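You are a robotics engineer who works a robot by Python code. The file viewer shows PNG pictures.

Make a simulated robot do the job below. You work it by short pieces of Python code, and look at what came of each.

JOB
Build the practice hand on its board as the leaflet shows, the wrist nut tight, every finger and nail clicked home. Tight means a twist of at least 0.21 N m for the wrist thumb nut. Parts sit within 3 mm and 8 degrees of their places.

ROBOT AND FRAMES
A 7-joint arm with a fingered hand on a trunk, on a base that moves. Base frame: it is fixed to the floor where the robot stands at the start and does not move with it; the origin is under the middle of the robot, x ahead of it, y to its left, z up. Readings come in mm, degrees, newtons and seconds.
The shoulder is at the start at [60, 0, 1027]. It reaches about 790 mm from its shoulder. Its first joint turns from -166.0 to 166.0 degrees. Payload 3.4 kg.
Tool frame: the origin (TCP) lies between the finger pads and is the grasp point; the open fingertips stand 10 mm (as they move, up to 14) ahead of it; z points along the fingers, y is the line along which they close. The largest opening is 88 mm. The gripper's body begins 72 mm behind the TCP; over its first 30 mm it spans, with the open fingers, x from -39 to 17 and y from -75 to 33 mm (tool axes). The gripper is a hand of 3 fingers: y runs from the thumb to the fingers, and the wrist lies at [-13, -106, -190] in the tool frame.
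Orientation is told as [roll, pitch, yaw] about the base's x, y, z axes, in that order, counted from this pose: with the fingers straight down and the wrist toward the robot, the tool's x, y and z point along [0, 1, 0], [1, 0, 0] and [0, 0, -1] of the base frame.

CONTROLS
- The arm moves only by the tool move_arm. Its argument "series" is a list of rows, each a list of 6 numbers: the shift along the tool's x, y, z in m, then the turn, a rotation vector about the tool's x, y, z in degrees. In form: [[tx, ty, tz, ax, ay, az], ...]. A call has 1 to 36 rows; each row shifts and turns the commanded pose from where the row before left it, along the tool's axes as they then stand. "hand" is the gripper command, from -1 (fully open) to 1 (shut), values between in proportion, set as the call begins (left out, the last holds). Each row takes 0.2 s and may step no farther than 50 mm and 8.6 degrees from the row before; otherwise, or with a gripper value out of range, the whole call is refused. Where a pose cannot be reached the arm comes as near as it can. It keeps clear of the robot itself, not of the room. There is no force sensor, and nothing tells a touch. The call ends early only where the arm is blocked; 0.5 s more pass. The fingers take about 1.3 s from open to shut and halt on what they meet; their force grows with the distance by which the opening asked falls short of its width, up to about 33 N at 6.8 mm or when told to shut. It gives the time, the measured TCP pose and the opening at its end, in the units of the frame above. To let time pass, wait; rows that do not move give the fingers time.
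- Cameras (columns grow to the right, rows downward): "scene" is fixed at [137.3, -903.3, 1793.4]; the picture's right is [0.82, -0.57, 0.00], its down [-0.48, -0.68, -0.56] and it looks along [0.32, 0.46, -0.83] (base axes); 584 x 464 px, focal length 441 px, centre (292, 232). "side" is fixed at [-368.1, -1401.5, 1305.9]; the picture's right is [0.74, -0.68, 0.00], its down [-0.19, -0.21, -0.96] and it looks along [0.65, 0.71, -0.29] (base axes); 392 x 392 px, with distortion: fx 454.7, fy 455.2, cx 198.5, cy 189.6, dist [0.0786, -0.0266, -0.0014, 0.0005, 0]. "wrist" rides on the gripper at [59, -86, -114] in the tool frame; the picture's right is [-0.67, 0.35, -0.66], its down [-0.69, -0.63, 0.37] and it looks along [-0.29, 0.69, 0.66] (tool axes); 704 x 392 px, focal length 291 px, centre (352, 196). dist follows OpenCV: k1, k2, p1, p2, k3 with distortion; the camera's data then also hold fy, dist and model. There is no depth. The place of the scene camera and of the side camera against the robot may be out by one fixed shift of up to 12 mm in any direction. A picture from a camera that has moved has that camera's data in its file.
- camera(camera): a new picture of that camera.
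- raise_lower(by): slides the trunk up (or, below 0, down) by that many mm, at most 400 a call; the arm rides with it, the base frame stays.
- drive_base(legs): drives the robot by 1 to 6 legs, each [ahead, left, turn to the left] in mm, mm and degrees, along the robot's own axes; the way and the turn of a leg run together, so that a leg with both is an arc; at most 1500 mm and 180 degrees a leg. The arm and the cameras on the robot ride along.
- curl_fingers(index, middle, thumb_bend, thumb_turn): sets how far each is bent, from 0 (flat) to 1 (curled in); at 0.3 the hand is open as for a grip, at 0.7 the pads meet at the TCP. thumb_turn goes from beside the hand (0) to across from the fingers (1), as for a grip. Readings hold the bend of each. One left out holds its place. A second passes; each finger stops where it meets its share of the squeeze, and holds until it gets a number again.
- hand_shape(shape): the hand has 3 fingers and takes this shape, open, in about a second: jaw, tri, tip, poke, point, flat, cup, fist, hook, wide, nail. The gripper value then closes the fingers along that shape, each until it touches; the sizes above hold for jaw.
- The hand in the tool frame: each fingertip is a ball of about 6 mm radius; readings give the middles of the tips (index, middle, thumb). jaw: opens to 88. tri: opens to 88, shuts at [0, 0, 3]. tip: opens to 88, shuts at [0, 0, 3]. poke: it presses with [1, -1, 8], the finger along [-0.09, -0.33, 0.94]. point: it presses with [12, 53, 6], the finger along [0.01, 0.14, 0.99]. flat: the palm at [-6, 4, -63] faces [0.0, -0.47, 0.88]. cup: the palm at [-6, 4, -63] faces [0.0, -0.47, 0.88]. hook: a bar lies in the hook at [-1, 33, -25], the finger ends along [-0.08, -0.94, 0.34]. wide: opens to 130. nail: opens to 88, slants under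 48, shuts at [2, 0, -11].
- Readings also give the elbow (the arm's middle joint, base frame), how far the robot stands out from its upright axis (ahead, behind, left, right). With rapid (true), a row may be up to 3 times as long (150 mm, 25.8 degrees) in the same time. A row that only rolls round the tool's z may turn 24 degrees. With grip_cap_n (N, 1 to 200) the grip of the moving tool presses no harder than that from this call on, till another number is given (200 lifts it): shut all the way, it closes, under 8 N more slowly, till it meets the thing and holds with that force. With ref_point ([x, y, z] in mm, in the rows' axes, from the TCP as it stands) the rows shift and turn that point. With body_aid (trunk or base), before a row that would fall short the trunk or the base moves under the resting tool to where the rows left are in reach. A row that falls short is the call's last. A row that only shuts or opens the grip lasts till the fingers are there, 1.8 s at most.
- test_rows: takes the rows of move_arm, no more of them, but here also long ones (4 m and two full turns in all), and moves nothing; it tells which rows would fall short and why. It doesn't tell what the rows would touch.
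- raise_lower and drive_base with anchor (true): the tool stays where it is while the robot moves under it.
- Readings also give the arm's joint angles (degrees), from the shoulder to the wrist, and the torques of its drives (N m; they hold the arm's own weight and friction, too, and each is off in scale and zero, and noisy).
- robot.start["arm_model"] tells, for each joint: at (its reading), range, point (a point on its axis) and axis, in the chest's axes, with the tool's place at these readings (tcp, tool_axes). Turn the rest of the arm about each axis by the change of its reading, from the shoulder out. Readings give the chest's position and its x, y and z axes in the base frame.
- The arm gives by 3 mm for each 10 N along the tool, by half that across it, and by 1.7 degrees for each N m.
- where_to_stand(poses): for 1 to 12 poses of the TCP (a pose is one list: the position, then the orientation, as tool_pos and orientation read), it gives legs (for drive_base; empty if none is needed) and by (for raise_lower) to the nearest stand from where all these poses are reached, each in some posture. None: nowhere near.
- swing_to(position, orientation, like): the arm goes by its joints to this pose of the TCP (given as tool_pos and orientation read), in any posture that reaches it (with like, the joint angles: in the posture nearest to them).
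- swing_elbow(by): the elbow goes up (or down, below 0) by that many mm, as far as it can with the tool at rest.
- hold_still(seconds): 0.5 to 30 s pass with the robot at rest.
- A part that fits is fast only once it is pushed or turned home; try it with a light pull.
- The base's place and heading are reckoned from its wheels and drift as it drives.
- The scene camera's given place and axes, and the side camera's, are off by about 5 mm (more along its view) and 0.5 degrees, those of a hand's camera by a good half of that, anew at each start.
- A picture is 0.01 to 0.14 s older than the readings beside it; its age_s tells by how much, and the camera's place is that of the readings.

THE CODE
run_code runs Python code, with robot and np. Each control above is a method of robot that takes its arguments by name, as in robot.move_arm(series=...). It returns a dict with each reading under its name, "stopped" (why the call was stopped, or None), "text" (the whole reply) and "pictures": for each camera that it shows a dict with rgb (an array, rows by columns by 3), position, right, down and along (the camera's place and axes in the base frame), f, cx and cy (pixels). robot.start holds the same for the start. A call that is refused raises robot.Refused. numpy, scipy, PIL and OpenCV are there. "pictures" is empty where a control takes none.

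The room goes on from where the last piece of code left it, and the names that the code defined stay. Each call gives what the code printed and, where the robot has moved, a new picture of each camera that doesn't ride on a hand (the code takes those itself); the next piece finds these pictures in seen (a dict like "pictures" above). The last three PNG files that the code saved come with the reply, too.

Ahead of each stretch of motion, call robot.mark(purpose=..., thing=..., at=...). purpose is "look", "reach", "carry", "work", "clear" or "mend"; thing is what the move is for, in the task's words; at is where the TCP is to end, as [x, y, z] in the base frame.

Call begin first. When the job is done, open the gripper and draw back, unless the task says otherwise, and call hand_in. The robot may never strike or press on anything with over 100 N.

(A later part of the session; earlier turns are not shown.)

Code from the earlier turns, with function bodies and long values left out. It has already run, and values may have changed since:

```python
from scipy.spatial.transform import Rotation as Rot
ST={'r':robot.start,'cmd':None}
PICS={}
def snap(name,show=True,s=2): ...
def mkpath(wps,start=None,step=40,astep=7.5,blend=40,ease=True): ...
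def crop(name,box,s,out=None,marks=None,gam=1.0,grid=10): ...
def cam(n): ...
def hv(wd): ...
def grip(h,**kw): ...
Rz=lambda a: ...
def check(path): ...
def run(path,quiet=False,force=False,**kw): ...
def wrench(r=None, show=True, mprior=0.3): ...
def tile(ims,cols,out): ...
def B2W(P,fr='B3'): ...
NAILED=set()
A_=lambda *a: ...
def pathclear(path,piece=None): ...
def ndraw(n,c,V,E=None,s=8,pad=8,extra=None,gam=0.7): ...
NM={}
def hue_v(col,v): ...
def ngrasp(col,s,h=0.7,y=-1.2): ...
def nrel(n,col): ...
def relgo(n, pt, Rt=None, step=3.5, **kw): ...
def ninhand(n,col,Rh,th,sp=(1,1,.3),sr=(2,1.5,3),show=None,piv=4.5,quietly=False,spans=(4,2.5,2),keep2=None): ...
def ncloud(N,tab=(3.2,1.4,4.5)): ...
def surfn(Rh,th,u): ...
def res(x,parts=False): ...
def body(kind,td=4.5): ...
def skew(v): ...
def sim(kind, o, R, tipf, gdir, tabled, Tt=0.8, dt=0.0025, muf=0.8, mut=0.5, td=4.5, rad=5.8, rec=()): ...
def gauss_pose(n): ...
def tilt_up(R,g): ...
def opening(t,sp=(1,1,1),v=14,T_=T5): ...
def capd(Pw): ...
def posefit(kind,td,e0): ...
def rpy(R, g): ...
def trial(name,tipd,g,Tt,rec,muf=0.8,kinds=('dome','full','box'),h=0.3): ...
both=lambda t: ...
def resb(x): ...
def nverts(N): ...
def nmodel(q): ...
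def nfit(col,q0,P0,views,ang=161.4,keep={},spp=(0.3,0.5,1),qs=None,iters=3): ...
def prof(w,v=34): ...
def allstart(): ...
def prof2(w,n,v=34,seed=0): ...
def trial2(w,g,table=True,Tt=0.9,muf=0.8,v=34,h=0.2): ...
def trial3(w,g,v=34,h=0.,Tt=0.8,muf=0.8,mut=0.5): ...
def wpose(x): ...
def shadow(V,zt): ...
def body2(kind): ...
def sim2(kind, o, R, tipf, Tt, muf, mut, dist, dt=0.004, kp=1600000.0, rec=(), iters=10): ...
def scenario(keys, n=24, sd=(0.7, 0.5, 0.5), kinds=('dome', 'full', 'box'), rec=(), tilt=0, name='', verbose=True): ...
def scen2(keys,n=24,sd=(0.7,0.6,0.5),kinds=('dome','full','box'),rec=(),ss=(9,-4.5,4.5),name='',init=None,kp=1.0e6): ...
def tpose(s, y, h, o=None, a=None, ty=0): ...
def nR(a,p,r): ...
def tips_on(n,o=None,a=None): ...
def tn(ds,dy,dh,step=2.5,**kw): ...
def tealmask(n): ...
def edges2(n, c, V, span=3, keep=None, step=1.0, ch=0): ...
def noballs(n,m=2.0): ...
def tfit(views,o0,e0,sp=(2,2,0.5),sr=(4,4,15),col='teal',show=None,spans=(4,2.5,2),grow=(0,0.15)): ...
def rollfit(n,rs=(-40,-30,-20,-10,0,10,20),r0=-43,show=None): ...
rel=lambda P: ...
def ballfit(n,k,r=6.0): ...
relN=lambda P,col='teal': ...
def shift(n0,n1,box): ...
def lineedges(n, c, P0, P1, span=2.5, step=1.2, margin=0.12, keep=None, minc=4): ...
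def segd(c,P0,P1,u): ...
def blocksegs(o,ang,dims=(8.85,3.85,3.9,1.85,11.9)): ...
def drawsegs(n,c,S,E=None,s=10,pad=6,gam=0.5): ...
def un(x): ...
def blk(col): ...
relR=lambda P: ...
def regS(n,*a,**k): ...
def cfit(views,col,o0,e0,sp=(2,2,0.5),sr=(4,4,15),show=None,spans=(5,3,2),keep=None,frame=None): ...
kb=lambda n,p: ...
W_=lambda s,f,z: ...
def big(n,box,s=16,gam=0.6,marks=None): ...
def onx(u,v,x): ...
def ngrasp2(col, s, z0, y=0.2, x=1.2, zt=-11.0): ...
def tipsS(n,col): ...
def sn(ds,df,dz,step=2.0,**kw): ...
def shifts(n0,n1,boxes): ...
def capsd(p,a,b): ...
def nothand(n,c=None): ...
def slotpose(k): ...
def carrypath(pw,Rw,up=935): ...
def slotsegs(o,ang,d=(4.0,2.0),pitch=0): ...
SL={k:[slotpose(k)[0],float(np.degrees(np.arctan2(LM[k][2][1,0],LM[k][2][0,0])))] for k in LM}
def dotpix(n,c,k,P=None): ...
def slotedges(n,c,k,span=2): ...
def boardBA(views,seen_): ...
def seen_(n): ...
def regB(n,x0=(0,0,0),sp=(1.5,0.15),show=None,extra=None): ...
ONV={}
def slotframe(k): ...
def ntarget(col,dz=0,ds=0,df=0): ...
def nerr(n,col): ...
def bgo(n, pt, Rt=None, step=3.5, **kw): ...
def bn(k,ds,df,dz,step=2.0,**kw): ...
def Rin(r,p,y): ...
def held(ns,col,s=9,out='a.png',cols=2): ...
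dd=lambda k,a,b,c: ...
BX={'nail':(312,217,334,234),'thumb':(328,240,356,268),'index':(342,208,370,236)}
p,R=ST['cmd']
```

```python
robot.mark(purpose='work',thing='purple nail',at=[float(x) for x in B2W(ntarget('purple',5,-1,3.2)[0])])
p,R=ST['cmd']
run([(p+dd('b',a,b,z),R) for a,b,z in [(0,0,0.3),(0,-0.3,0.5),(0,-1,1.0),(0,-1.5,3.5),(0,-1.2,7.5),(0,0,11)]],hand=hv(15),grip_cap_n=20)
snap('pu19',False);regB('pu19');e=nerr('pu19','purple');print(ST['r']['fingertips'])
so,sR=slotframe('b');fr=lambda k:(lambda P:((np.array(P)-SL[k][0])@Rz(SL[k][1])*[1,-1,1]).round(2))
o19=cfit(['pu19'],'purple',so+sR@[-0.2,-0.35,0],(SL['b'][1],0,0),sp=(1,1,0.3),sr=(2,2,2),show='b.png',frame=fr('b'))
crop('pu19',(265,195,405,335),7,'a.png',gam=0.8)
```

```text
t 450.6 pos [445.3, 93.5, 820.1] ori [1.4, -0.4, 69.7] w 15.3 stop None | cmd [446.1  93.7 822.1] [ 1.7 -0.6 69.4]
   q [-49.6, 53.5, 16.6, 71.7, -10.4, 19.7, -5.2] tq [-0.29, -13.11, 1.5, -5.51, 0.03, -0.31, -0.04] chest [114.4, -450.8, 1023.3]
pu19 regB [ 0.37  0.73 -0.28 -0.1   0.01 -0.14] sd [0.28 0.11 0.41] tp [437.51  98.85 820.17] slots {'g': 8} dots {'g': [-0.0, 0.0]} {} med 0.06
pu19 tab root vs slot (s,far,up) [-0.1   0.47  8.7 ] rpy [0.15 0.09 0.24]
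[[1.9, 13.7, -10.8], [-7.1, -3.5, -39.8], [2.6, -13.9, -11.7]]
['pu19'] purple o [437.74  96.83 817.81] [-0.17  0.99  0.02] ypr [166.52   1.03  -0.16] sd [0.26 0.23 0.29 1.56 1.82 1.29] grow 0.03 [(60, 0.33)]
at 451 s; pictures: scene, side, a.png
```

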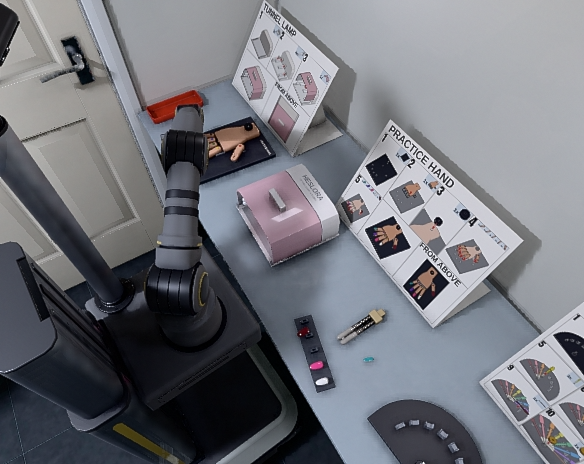

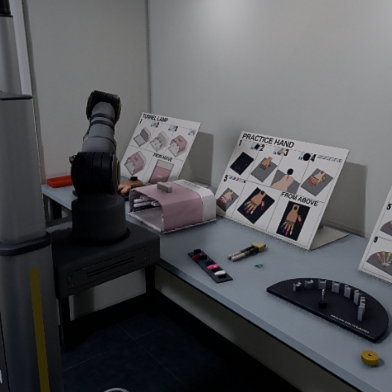

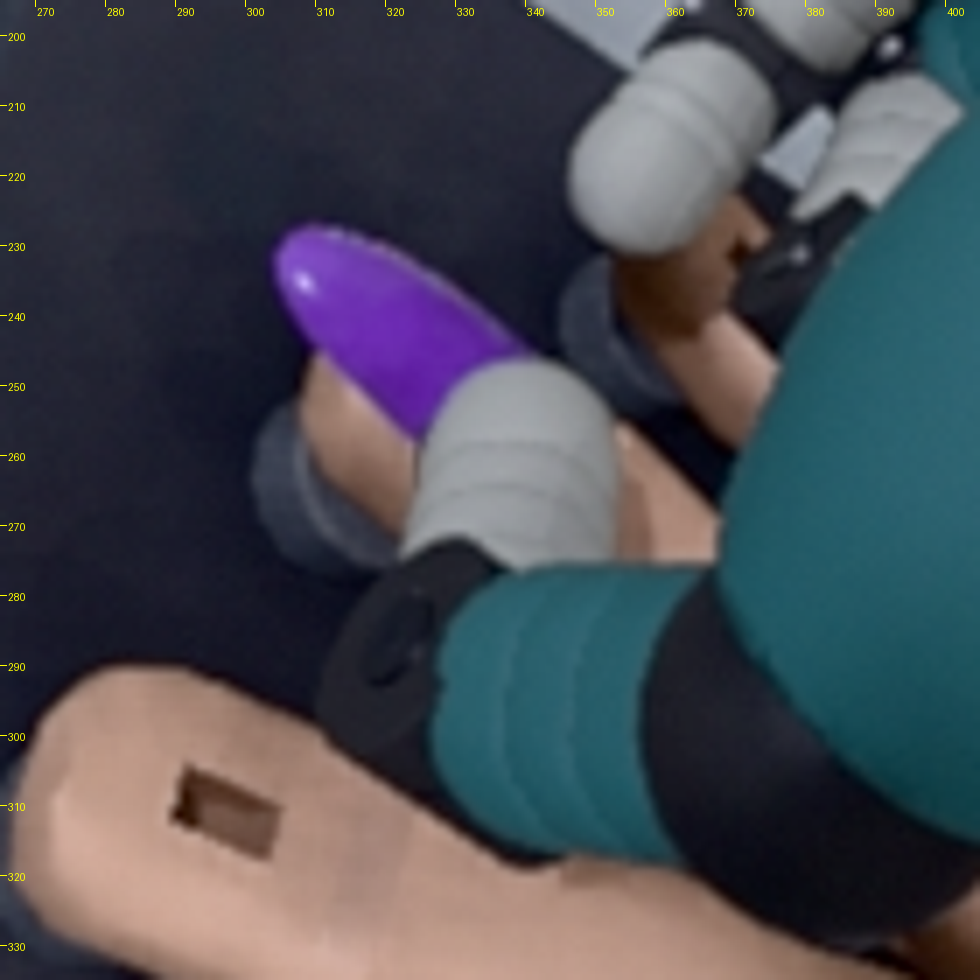

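```python
p,R=ST['cmd']
run([(p+dd('b',a,b,z),R) for a,b,z in [(-0.3,0.6,1.0),(-0.9,1.8,1.3),(-1.3,2.8,1.0),(-1.3,2.9,-0.5),(-1.3,2.9,-2.5),(-1.3,2.9,-4.5)]],hand=hv(2.5))
snap('pu20',False);regB('pu20');e=nerr('pu20','purple');wrench();print(ST['r']['fingertips'])
def tipsB(n,k):
    c=cam(n);print(n,'tips (s,far,up)',fr(k)(PICS[n]['tips'][[0,2]]@c['tR'].T+c['tp']).round(1).tolist())
tipsB('pu20','b')
o20=cfit(['pu20'],'purple',so+sR@[-0.2,-0.35,0],(SL['b'][1],0,0),sp=(1,1,0.3),sr=(2,2,2),frame=fr('b'))
crop('pu20',(285,200,385,300),8,'a.png',gam=0.8)
```

```text
t 452.1 pos [447.0, 95.1, 817.4] ori [1.4, -0.5, 69.7] w 3.2 stop None | cmd [448.3  95.9 817.6] [ 1.7 -0.6 69.4]
   q [-49.7, 54.6, 16.6, 70.5, -10.4, 19.7, -5.4] tq [-0.6, -12.95, 1.12, -4.95, 0.02, -0.46, 0.03] chest [114.5, -450.8, 1023.3]
pu20 regB [ 0.51  0.16 -0.55 -0.09  0.02 -0.14] sd [0.27 0.1  0.39] tp [439.66 101.33 816.96] slots {'g': 8} dots {'g': [-0.0, 0.0]} {} med 0.04
pu20 tab root vs slot (s,far,up) [-1.46  3.45  5.49] rpy [0.12 0.07 0.28]
   F [ 0.2  0.6 -0.7] Mz -0.06 +- 0.08 resid [-0.18 -0.1  -0.13  0.29 -0.08 -0.1   0.03]
[[2.8, 7.6, -10.8], [-7.1, -3.5, -39.8], [1.9, -8.3, -11.5]]
pu20 tips (s,far,up) [[1.7, 13.4, 10.1], [1.0, -2.5, 10.7]]
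['pu20'] purple o [437.75  96.9  817.82] [-0.16  1.06  0.04] ypr [166.64   1.26  -0.6 ] sd [0.27 0.23 0.29 1.59 1.9  1.3 ] grow 0.04 [(56, 0.34)]
at 452 s; pictures: scene, side, a.png
```

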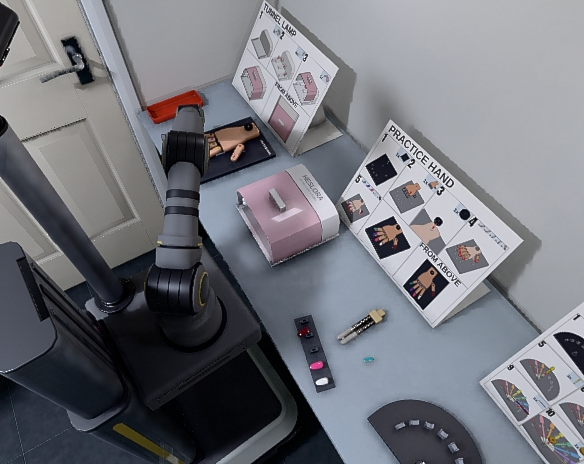

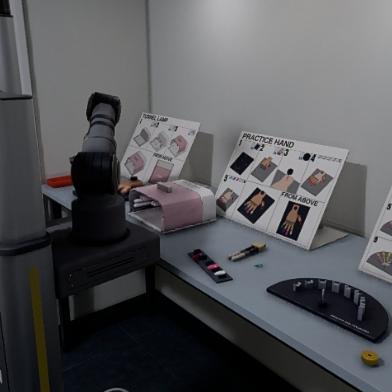

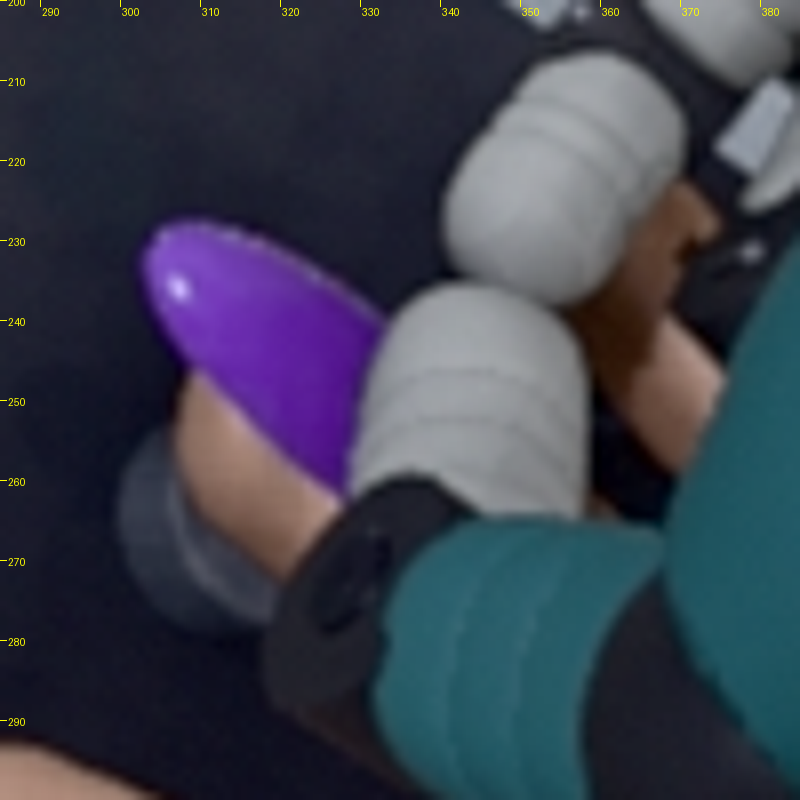

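```python
p,R=ST['cmd']
run([(p+dd('b',0,0.3,z),R) for z in (-1.5,-3,-4.5)])
snap('pu21',False);regB('pu21');e=nerr('pu21','purple');wrench();print(ST['r']['fingertips']);tipsB('pu21','b')
o21=cfit(['pu21'],'purple',so+sR@[-0.2,-0.35,0],(SL['b'][1],0,0),sp=(1,1,0.3),sr=(2,2,2),frame=fr('b'))
BX={'nail':(300,224,326,243),'finger':(303,247,318,270),'pad':(296,255,308,280),'g':(266,288,325,336)}
shifts('pu20','pu21',BX)
tile([crop(n,(285,200,385,300),7,gam=0.8) for n in ['pu20','pu21']],2,'a.png')
```

```text
t 453.2 pos [447.4, 96.3, 815.2] ori [1.4, -0.5, 69.7] w 4.7 stop None | cmd [448.4  96.2 813.1] [ 1.7 -0.6 69.4]
   q [-49.9, 55.2, 16.5, 70.0, -10.5, 19.6, -5.3] tq [-0.59, -9.98, 0.81, -3.53, -0.02, -0.22, -0.02] chest [112.9, -450.3, 1023.9]
pu21 regB [-0.54  0.12 -0.33 -0.1  -0.   -0.12] sd [0.27 0.1  0.38] tp [439.37 101.75 814.57] slots {'g': 8} dots {'g': [-0.0, -0.0]} {} med 0.04
pu21 tab root vs slot (s,far,up) [-1.06  3.76  3.09] rpy [0.02 0.14 0.21]
   F [ 0.8  2.4 -6.2] Mz -0.02 +- 0.08 resid [-0.17  2.98 -0.43  1.69 -0.12  0.15 -0.02]
[[3.2, 8.1, -9.6], [-7.1, -3.5, -39.8], [1.9, -8.3, -11.5]]
pu21 tips (s,far,up) [[2.5, 14.2, 6.5], [1.4, -2.2, 8.2]]
['pu21'] purple o [437.6   96.84 817.8 ] [-0.03  0.96  0.02] ypr [166.39   1.44   0.1 ] sd [0.27 0.24 0.29 1.65 1.91 1.29] grow 0.01 [(54, 0.34)]
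pu20 pu21 {'nail': (array([ 2.6, -0.7]), 0.993), 'finger': (array([ 2.4, -0.6]), 0.982), 'pad': (array([ 2.4, -0.2]), 0.988), 'g': (array([3.4, 0.5]), 0.997)}
at 453 s; pictures: scene, side, a.png
```

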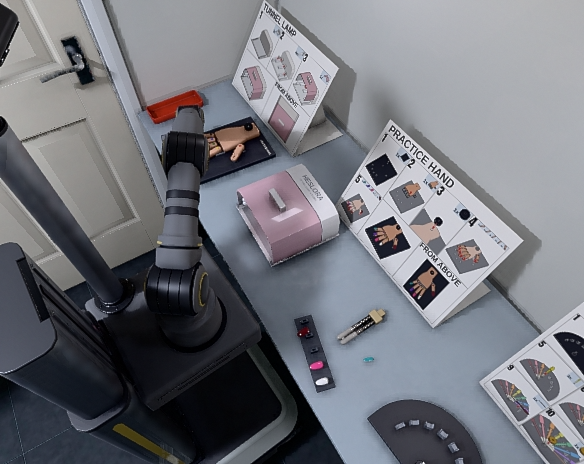

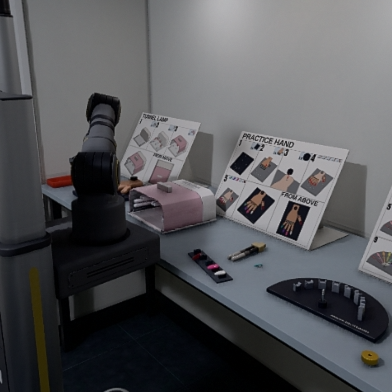

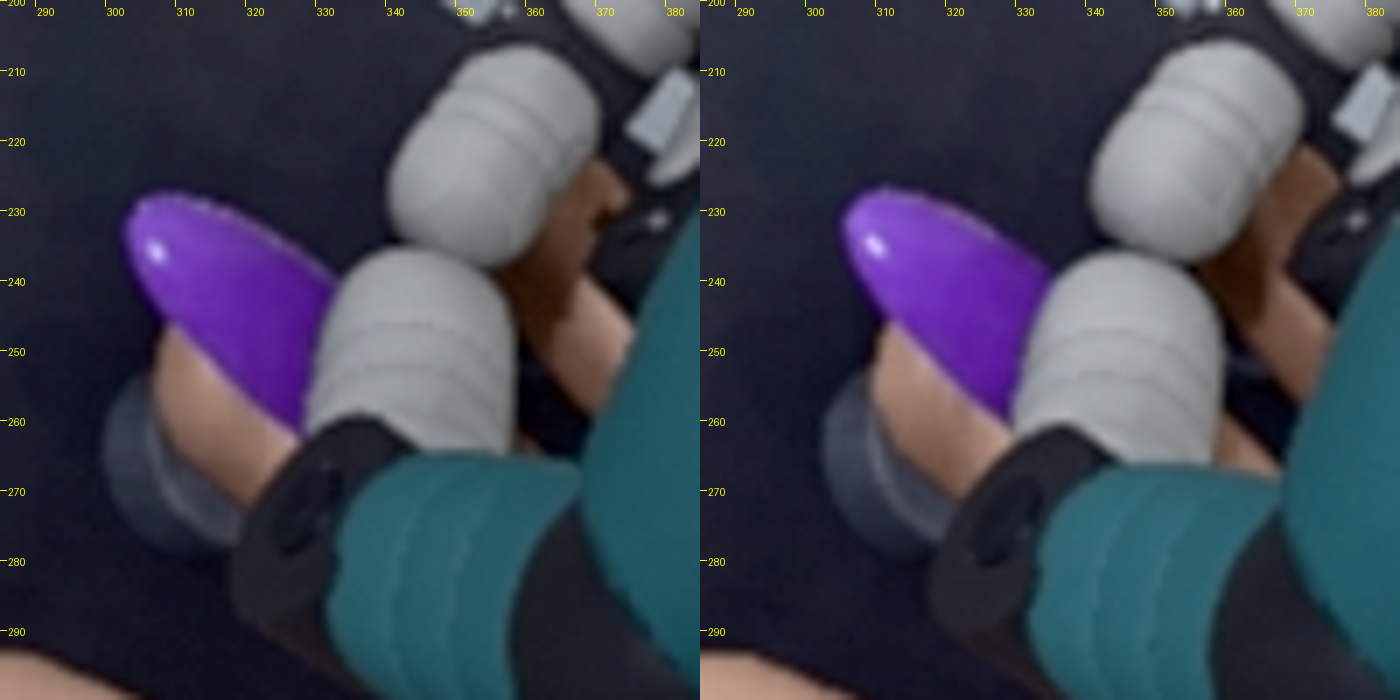

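```python
p,R=ST['cmd']
run([(p+dd('b',0,0,z),R) for z in (-1.5,-3,-4.4)])
snap('pu22',False);regB('pu22');e=nerr('pu22','purple');wrench();print(ST['r']['fingertips']);tipsB('pu22','b')
o22=cfit(['pu22'],'purple',so+sR@[-0.2,-0.35,0],(SL['b'][1],0,0),sp=(1,1,0.3),sr=(2,2,2),frame=fr('b'))
BX={'nail':(302,224,328,243),'finger':(305,247,320,270),'pad':(298,255,310,280),'g':(268,288,325,336)}
shifts('pu21','pu22',BX)
tile([crop(n,(285,200,385,300),7,gam=0.8) for n in ['pu21','pu22']],2,'a.png')
```

```text
t 454.2 pos [447.3, 96.5, 814.1] ori [1.4, -0.8, 69.8] w 4.7 stop None | cmd [448.4  96.2 808.7] [ 1.7 -0.6 69.4]
   q [-50.0, 55.2, 16.4, 70.2, -10.5, 19.2, -5.2] tq [-1.25, -5.66, 0.52, -1.09, -0.06, 0.11, -0.02] chest [113.7, -451.8, 1023.0]
pu22 regB [-0.53  0.33 -0.02 -0.1   0.01 -0.17] sd [0.28 0.11 0.38] tp [439.02 101.09 814.67] slots {'g': 8} dots {'g': [-0.0, 0.1]} {} med 0.07
pu22 tab root vs slot (s,far,up) [-0.9   3.01  3.19] rpy [-0.2   0.17  0.23]
   F [  1.1   5.5 -14.7] Mz -0.05 +- 0.08 resid [-0.83  7.4  -0.71  4.11 -0.15  0.48 -0.02]
[[3.2, 8.1, -9.6], [-7.1, -3.5, -39.8], [1.5, -6.7, -11.8]]
pu22 tips (s,far,up) [[2.7, 13.5, 6.6], [1.1, -1.4, 8.6]]
['pu22'] purple o [437.69  96.97 817.82] [-0.08  1.11  0.03] ypr [166.57   1.87   0.05] sd [0.28 0.24 0.29 1.74 2.04 1.27] grow 0.02 [(55, 0.19)]
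pu21 pu22 {'nail': (array([ 0.8, -0.9]), 0.993), 'finger': (array([ 0.8, -0.7]), 0.992), 'pad': (array([ 0.6, -0.3]), 0.993), 'g': (array([ 1.1, -1.4]), 0.998)}
at 454 s; pictures: scene, side, a.png
```

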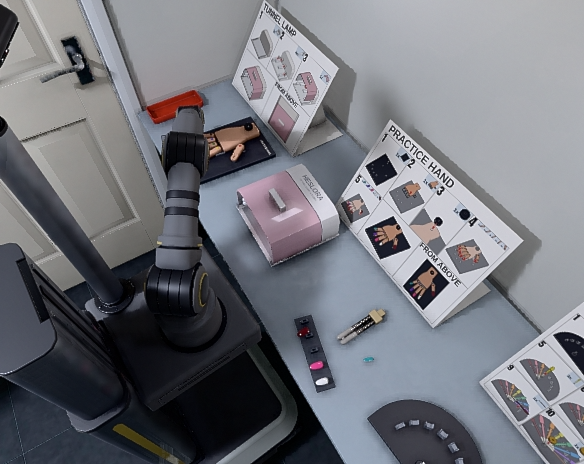

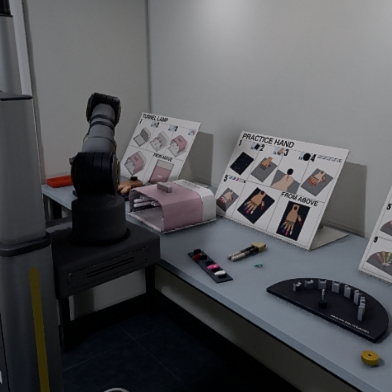

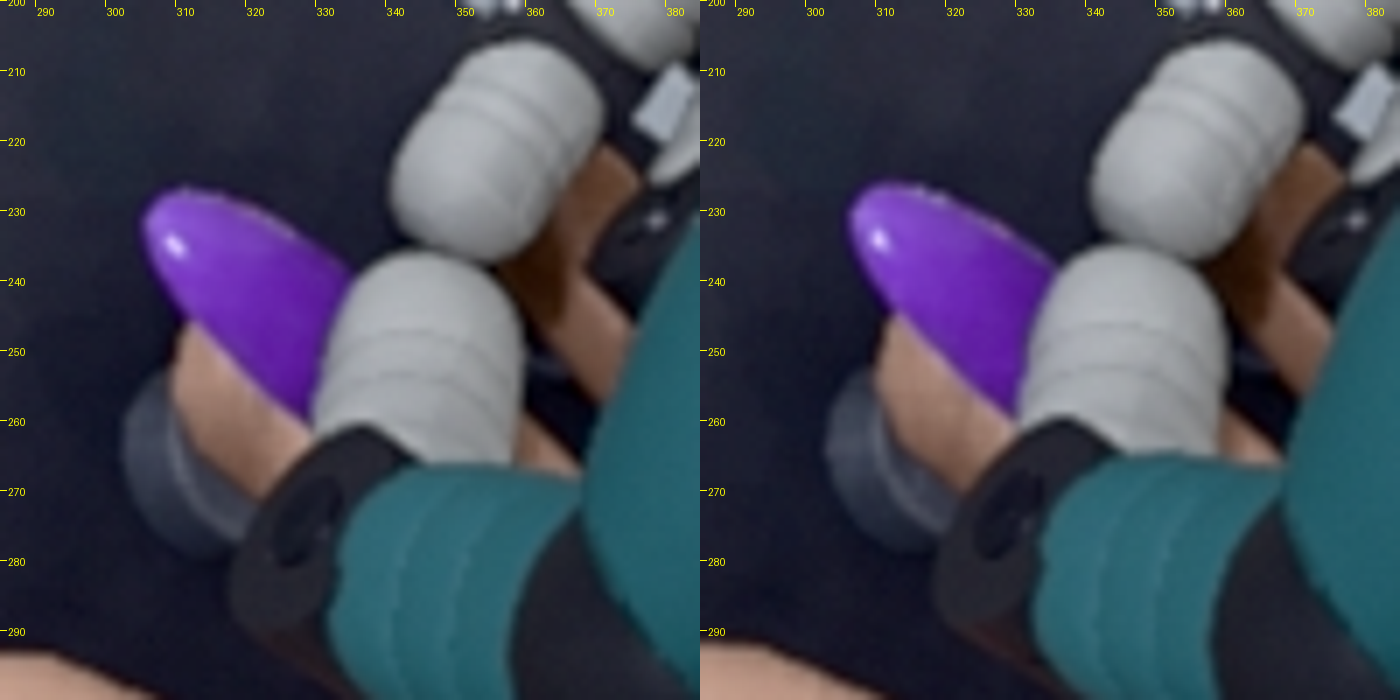

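```python
p,R=ST['cmd']
robot.mark(purpose='work',thing='purple nail',at=[float(x) for x in B2W(cam('pu22')['tp']+sR@[15,0,-0.5])])
run([(p+dd('b',a,b,z),R) for a,b,z in [(0,0,4),(0.5,0,8.5),(4,0,11),(10,0,11),(14.3,0,10),(15,0,8),(15,0,6.5),(15,0,5.6)]])
snap('pu23',False);regB('pu23');e=nerr('pu23','purple');wrench();print(ST['r']['fingertips']);tipsB('pu23','b')
V=nverts(NM['purple'][0])@nR(*o22[1]).T+o22[0]
tile([ndraw('pu23',cam('pu23'),V,None,9,pad=25,gam=0.8)],1,'a.png')
```

```text
t 456.2 pos [433.4, 100.4, 815.3] ori [1.4, -0.5, 69.8] w 3.7 stop None | cmd [434.2 101.3 814.3] [ 1.7 -0.6 69.4]
   q [-52.3, 54.4, 15.0, 70.9, -10.6, 19.0, -3.0] tq [0.09, -11.82, 0.83, -5.13, -0.03, -0.38, -0.04] chest [114.8, -451.4, 1023.0]
pu23 regB [ 0.03  0.63 -0.69 -0.1   0.01 -0.09] sd [0.35 0.1  0.44] tp [425.31 106.7  814.17] slots {'g': 8} dots {'g': [-0.0, -0.0]} {} med 0.05
pu23 tab root vs slot (s,far,up) [13.83  4.52  2.7 ] rpy [0.08 0.12 0.3 ]
   F [ 1.1  0.9 -2. ] Mz 0.02 +- 0.08 resid [ 0.51  1.06 -0.28  0.13 -0.12 -0.01 -0.04]
[[3.2, 8.1, -9.6], [-7.1, -3.5, -39.8], [1.8, -7.8, -12.6]]
pu23 tips (s,far,up) [[17.4, 15.0, 6.1], [16.1, -1.0, 9.0]]
at 456 s; pictures: scene, side, a.png
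```

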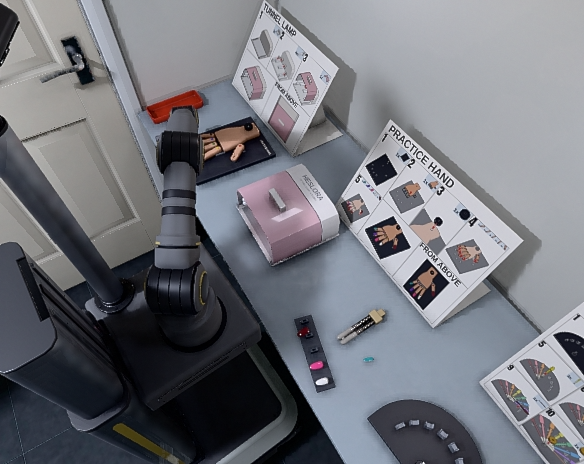

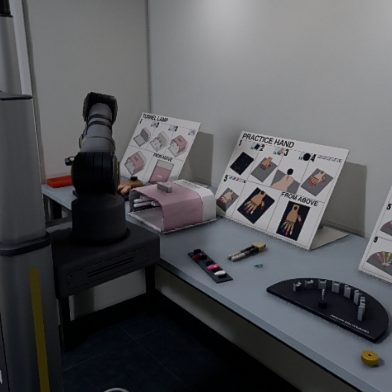

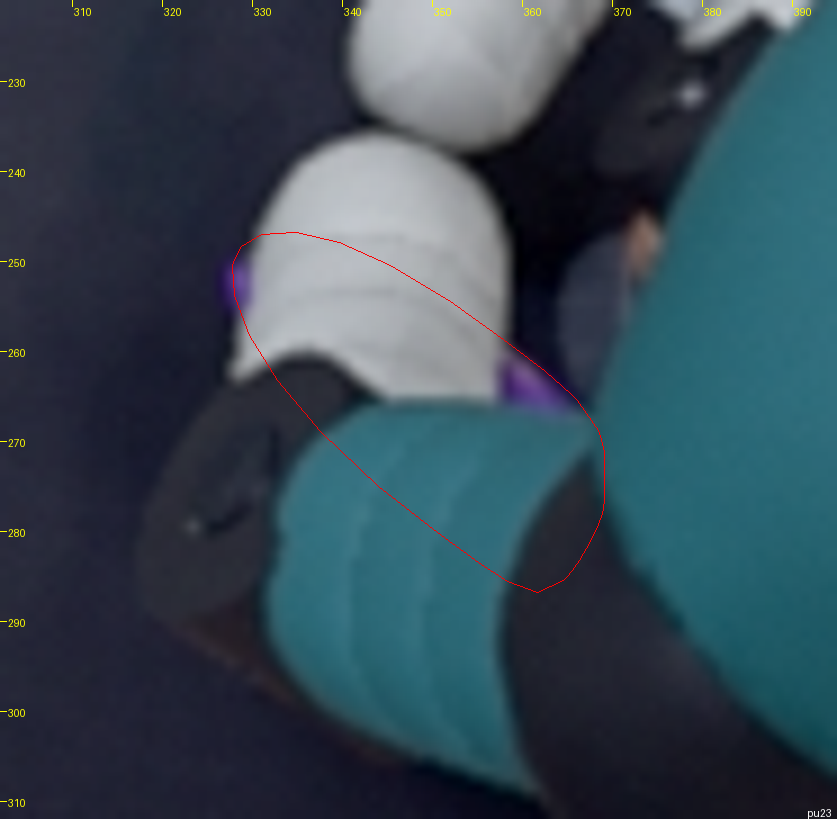

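```python
p,R=ST['cmd']
run([(p+dd('b',0,0,z),R) for z in (-0.6,-1.2)])
snap('pu24',False);regB('pu24');e=nerr('pu24','purple');wrench();print(ST['r']['fingertips']);tipsB('pu24','b')
tile([ndraw(n,cam(n),V,None,9,pad=16,gam=0.8) for n in ['pu23','pu24']],2,'a.png')
```

```text
t 456.8 pos [433.1, 100.8, 813.8] ori [1.4, -0.4, 69.8] w 4.0 stop None | cmd [434.2 101.3 813.1] [ 1.7 -0.6 69.4]
   q [-52.3, 54.4, 15.0, 71.1, -10.6, 18.9, -3.0] tq [-0.02, -11.59, 0.58, -4.06, -0.06, -0.26, -0.02] chest [114.7, -451.5, 1023.0]
pu24 regB [ 0.19  0.24 -0.16 -0.1   0.01 -0.14] sd [0.34 0.1  0.43] tp [425.2  106.13 813.57] slots {'g': 8} dots {'g': [-0.0, 0.0]} {} med 0.05
pu24 tab root vs slot (s,far,up) [13.76  3.95  2.1 ] rpy [0.12 0.08 0.27]
   F [ 0.8  0.5 -3.1] Mz -0.03 +- 0.08 resid [ 0.4   1.29 -0.53  1.18 -0.15  0.11 -0.02]
[[3.2, 8.1, -9.6], [-7.1, -3.5, -39.8], [1.8, -7.8, -12.6]]
pu24 tips (s,far,up) [[17.4, 14.4, 5.5], [16.1, -1.5, 8.4]]
at 457 s; pictures: scene, side, a.png
```

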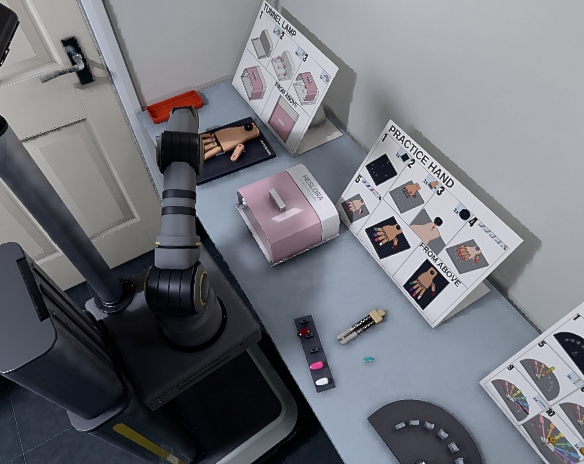

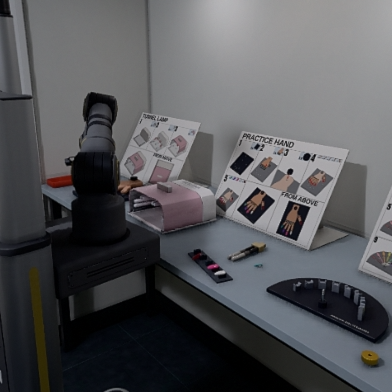

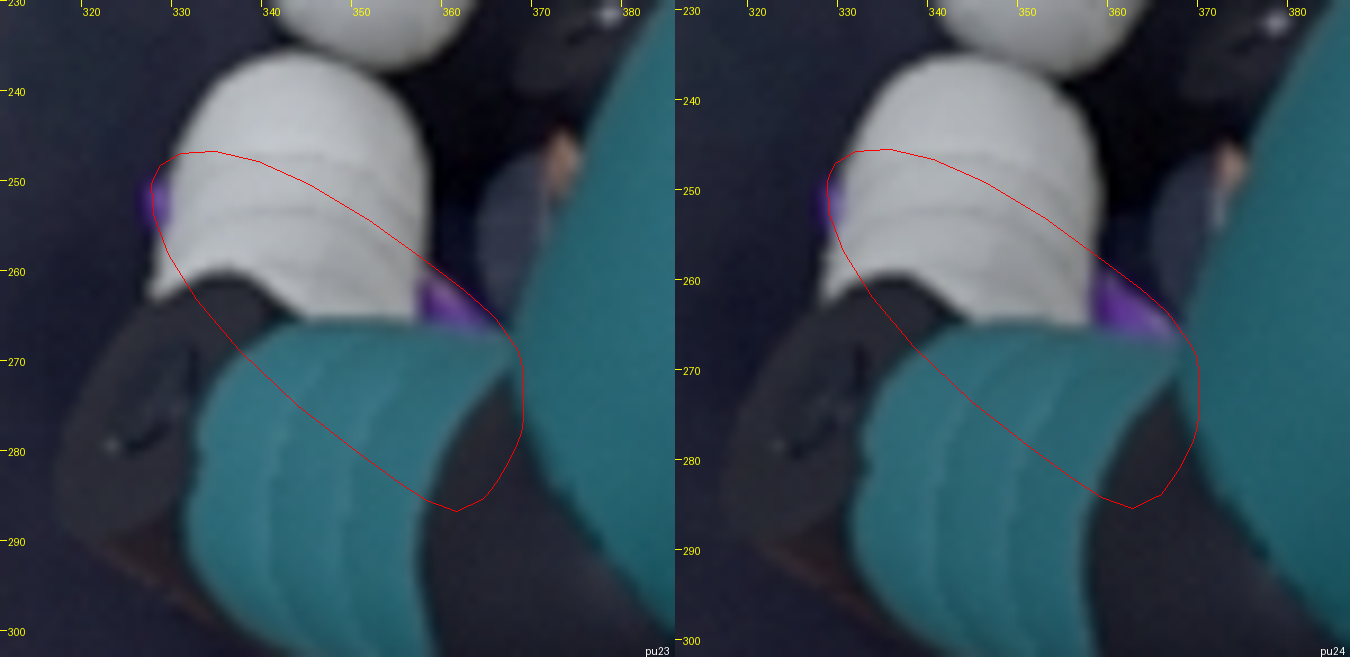

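```python
NAILED.add('b');ONV['purple']=nverts(NM['purple'][0])@nR(*o19[1]).T+o19[0]
def backpath(ps,Rs,up=935):
    p,R=ST['cmd'];Rm=Rot.from_matrix([R,Rs]).mean().as_matrix()
    return mkpath([(p+[0,0,14],R),(p+[10,-45,55],R),(A_(465,-150,up),Rm),(A_(462,-330,up+6),Rm),(A_(440,-480,up-8),Rs),(ps+[12,35,40],Rs),(ps+[0,0,10],Rs),(ps,Rs)],step=42,blend=40)
SX=A_(-3.0,-0.4,-0.2)       # camera shift in the strip's frame as last seen
gp,gR=ngrasp2('pink',1.5,4.3,y=-0.8)
path=backpath(gp+[0,0,17]+[1.3,0.6,0],gR);print(len(path),check(path)[0],pathclear(path[2:-3]))
robot.mark(purpose='reach',thing='pink nail',at=[float(x) for x in gp-SX])
run(path,hand=hv(22),grip_cap_n=20)
snap('pk0');regS('pk0',x0=SX,show='b.png');tipsS('pk0','pink')
```

```text
23 True [((30, 'tips', 'lamp'), [458.0, -357.0, 938.0]), ((32, 'tips', 'lamp'), [462.0, -315.0, 940.0]), ((34, 'tips', 'lamp'), [463.0, -274.0, 939.0])]
t 462.6 pos [356.5, -678.1, 808.2] ori [-0.3, 0.2, 71.6] w 22.7 stop None | cmd [ 356.1 -676.   808.3] [ 0.   0.  71.2]
   q [82.2, 31.5, 19.9, 114.8, 17.4, 63.2, -146.0] tq [-0.34, -8.87, 1.13, -3.15, 0.2, 0.37, -0.03] chest [114.5, -451.3, 1023.0]
pk0 regS [-2.26 -1.24 -0.59  0.52 -0.16  0.49] tp [ 352.64 -678.22  808.18] {'pink': (81, 0.17), 'white': (104, 0.18)} block 37 0.35
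pk0 tips (s,far,up) [[4.5, 15.0, 20.6], [2.6, -19.4, 21.6]] nominal centre [ 3.  -1.4 21.2] w 22.7
at 463 s; pictures: scene, side, pk0.png, b.png
```

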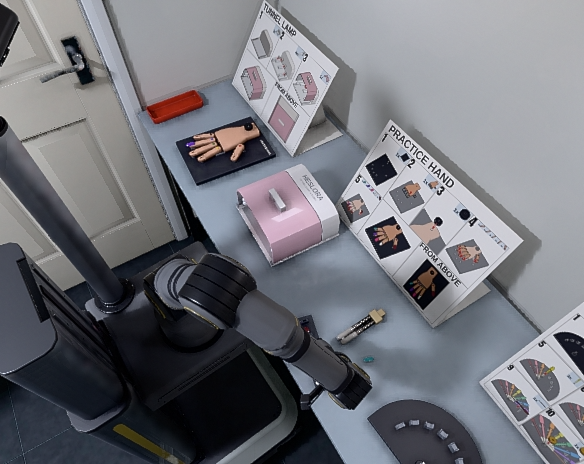

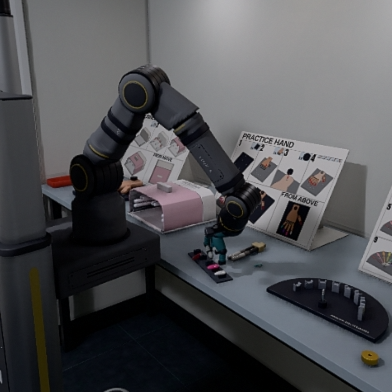

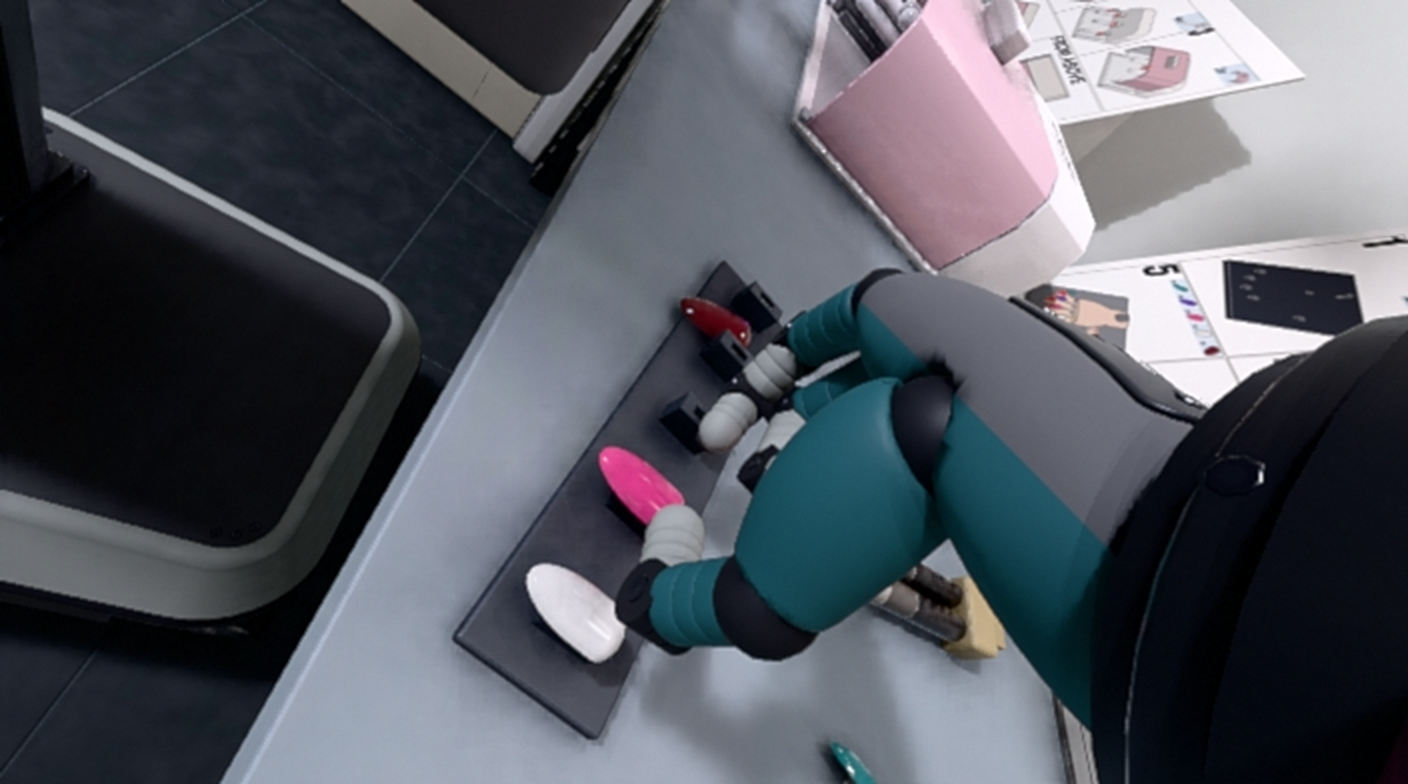

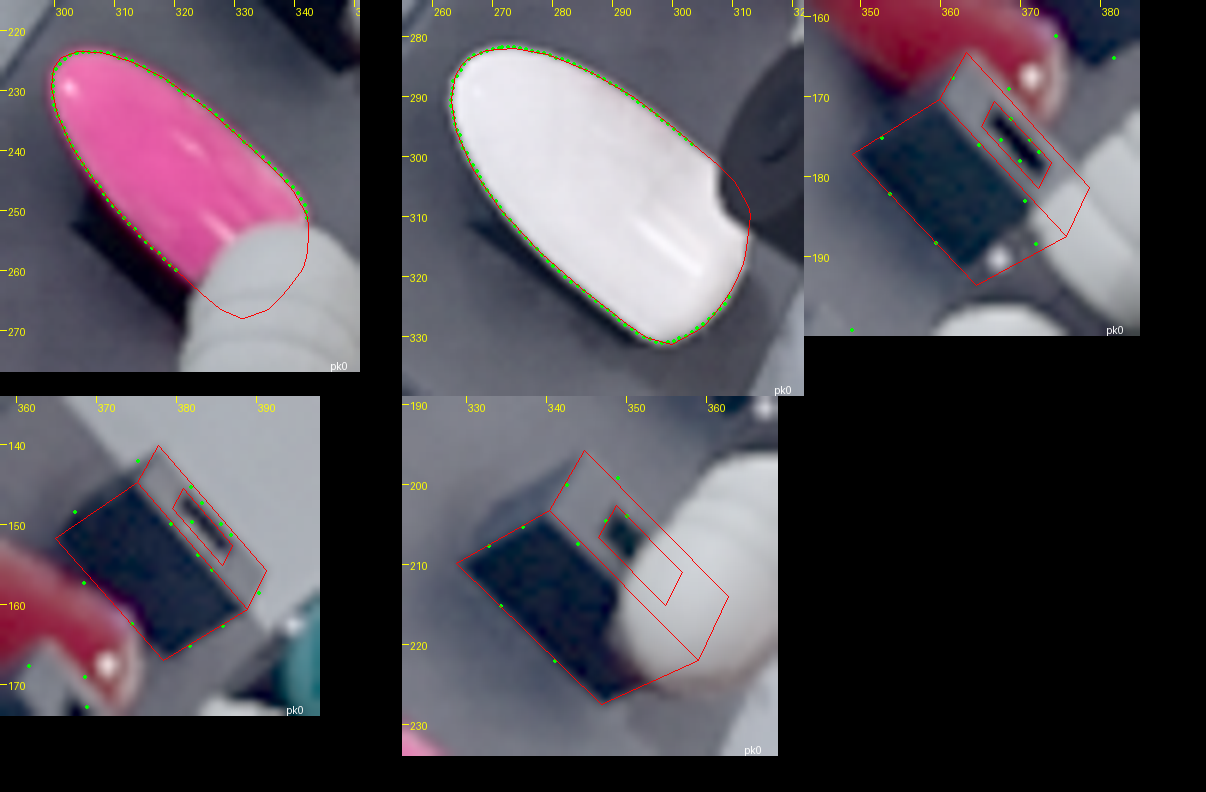

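```python
relgo('pk0',gp+[0,0,0.2],gR,step=4.5)
snap('pk1',False);regS('pk1',blocks=['teal'],x0=A_(-2.3,-1.2,-0.3),sp=(1.5,0.35));tipsS('pk1','pink');wrench()
crop('pk1',(270,190,400,330),7,'a.png',gam=0.8)
```

```text
t 464.0 pos [361.3, -676.2, 790.8] ori [0.3, 0.3, 70.7] w 22.7 stop None | cmd [ 358.2 -674.3  791.6] [ 0.2  0.4 70.6]
   q [80.9, 34.3, 19.5, 114.4, 17.4, 60.2, -144.8] tq [-0.28, -8.34, 0.96, -3.49, 0.15, 0.35, -0.05] chest [114.6, -451.3, 1023.0]
pk1 regS [-2.52 -0.17 -0.05  0.19 -0.13  0.58] tp [ 357.87 -675.2   791.78] {'pink': (98, 0.22), 'white': (103, 0.16)} block 12 0.41
pk1 tips (s,far,up) [[0.2, 19.7, 4.1], [-1.2, -14.7, 5.4]] nominal centre [-1.   3.3  4.8] w 22.7
   F [ 0.1  0.  -0.8] Mz 0.02 +- 0.06 resid [ 0.11  0.54 -0.08  0.02  0.02 -0.03 -0.04]
at 464 s; pictures: scene, side, a.png
```

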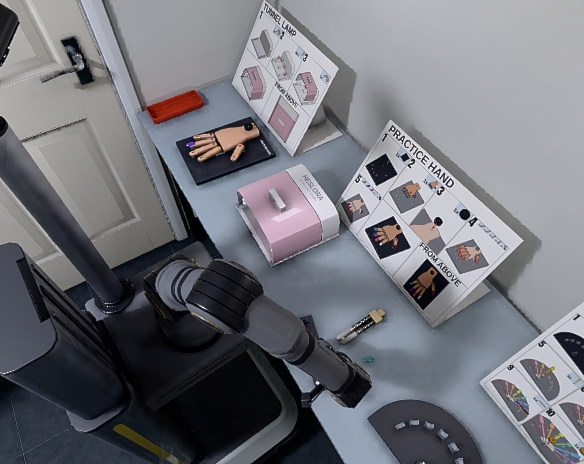

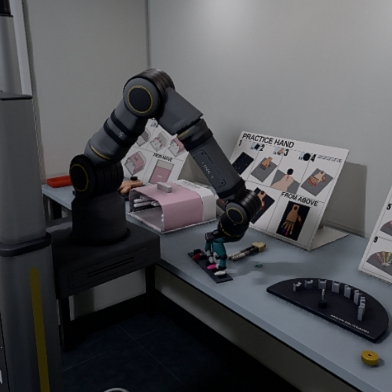

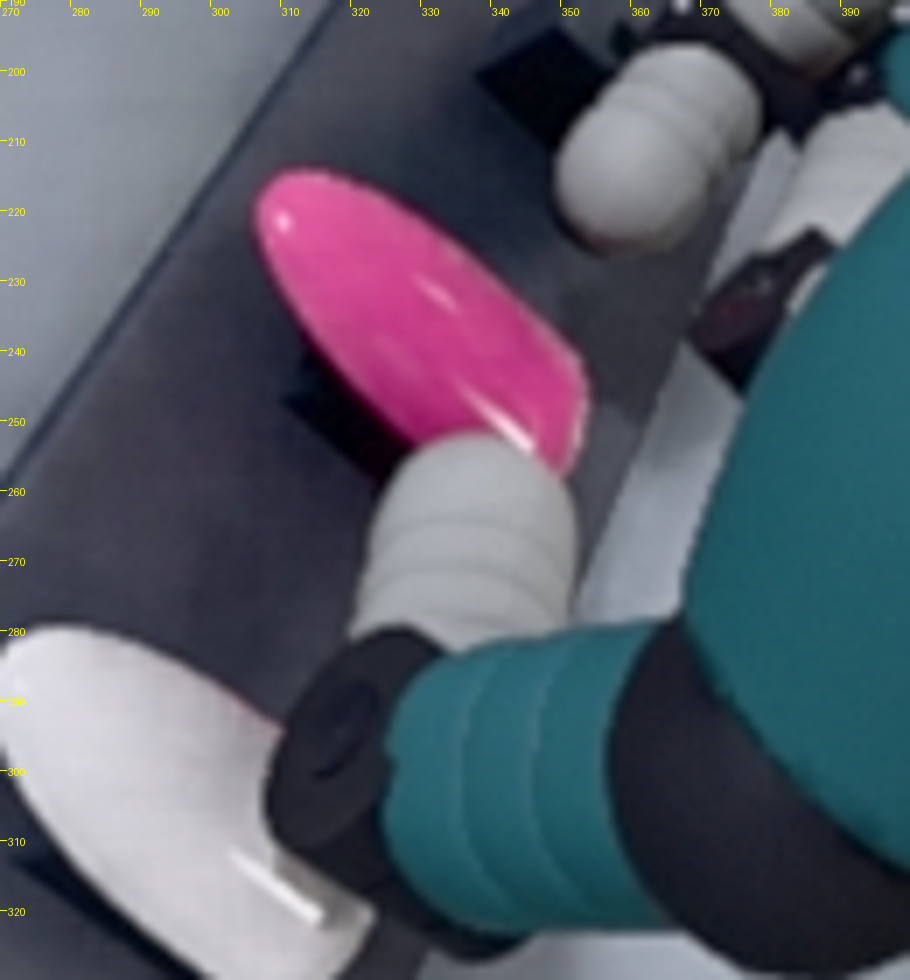

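```python
sn(2.3,-2.2,-0.4)
snap('pk2',False);regS('pk2',blocks=['teal'],x0=A_(-2.4,-0.6,-0.2),sp=(1.5,0.35));t=tipsS('pk2','pink')
if abs(t[0]-1.5)<1.6 and abs(t[1]-1)<1.1 and 3.4<t[2]<5.2:
    grip(1,grip_cap_n=3);wrench()
    snap('pk3',False);regS('pk3',blocks=['teal'],x0=A_(-2.4,-0.6,-0.2),sp=(1.5,0.35));tipsS('pk3','pink');Rh4,th4=nrel('pk3','pink')
    tile([crop(n,(290,195,385,290),8,gam=0.8) for n in ['pk2','pk3']],2,'a.png')
```

```text
t 465.0 pos [360.2, -677.3, 792.2] ori [0.2, 0.4, 70.7] w 22.7 stop None | cmd [ 355.3 -675.6  791.2] [ 0.2  0.4 70.6]
   q [81.2, 34.2, 19.3, 114.3, 17.2, 60.5, -145.1] tq [0.14, -8.47, 0.87, -2.99, 0.13, 0.38, -0.07] chest [114.6, -451.3, 1023.0]
pk2 regS [-2.76 -0.5  -1.21 -0.18 -0.36  0.22] tp [ 356.15 -677.02  791.5 ] {'pink': (100, 0.23), 'white': (94, 0.17)} block 14 0.43
pk2 tips (s,far,up) [[1.2, 17.5, 3.7], [0.0, -16.9, 5.2]] nominal centre [0.1 1.1 4.5] w 22.7
t 466.4 pos [359.7, -677.1, 792.3] ori [0.2, 0.4, 70.7] w 8.6 stop None | cmd [ 355.3 -675.6  791.2] [ 0.2  0.4 70.6]
   q [81.2, 34.2, 19.3, 114.4, 17.2, 60.5, -145.1] tq [-0.2, -8.82, 0.84, -3.44, 0.06, 0.23, -0.04] chest [114.5, -451.2, 1023.0]
   tips [[2.8, 7.6, -11.1], [-7.2, -3.0, -43.3], [1.4, -13.4, -12.1]] bend [0.74, 0.96, 0.5, 1.0]
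   F [-0.2 -0.4 -0.9] Mz 0.01 +- 0.06 resid [ 0.19  0.05 -0.18  0.07 -0.07 -0.15 -0.03]
pk3 regS [-2.68  0.45 -0.64  0.42  0.73  0.57] tp [ 355.77 -675.82  792.16] {'pink': (87, 0.94), 'white': (109, 0.25)} block 15 0.5
pk3 tips (s,far,up) [[2.1, 9.5, 5.3], [0.8, -11.5, 6.3]] nominal centre [0.6 2.1 5.2] w 8.6
pk3 nail origin in tool [ 0.3  -1.68 -5.83] rpy [-0.17  1.1  -0.11] tips in nail frame [[2.4, -9.3, 5.3], [-8.2, 1.2, 37.3], [1.0, 11.7, 6.3]]
at 466 s; pictures: scene, side, a.png
```

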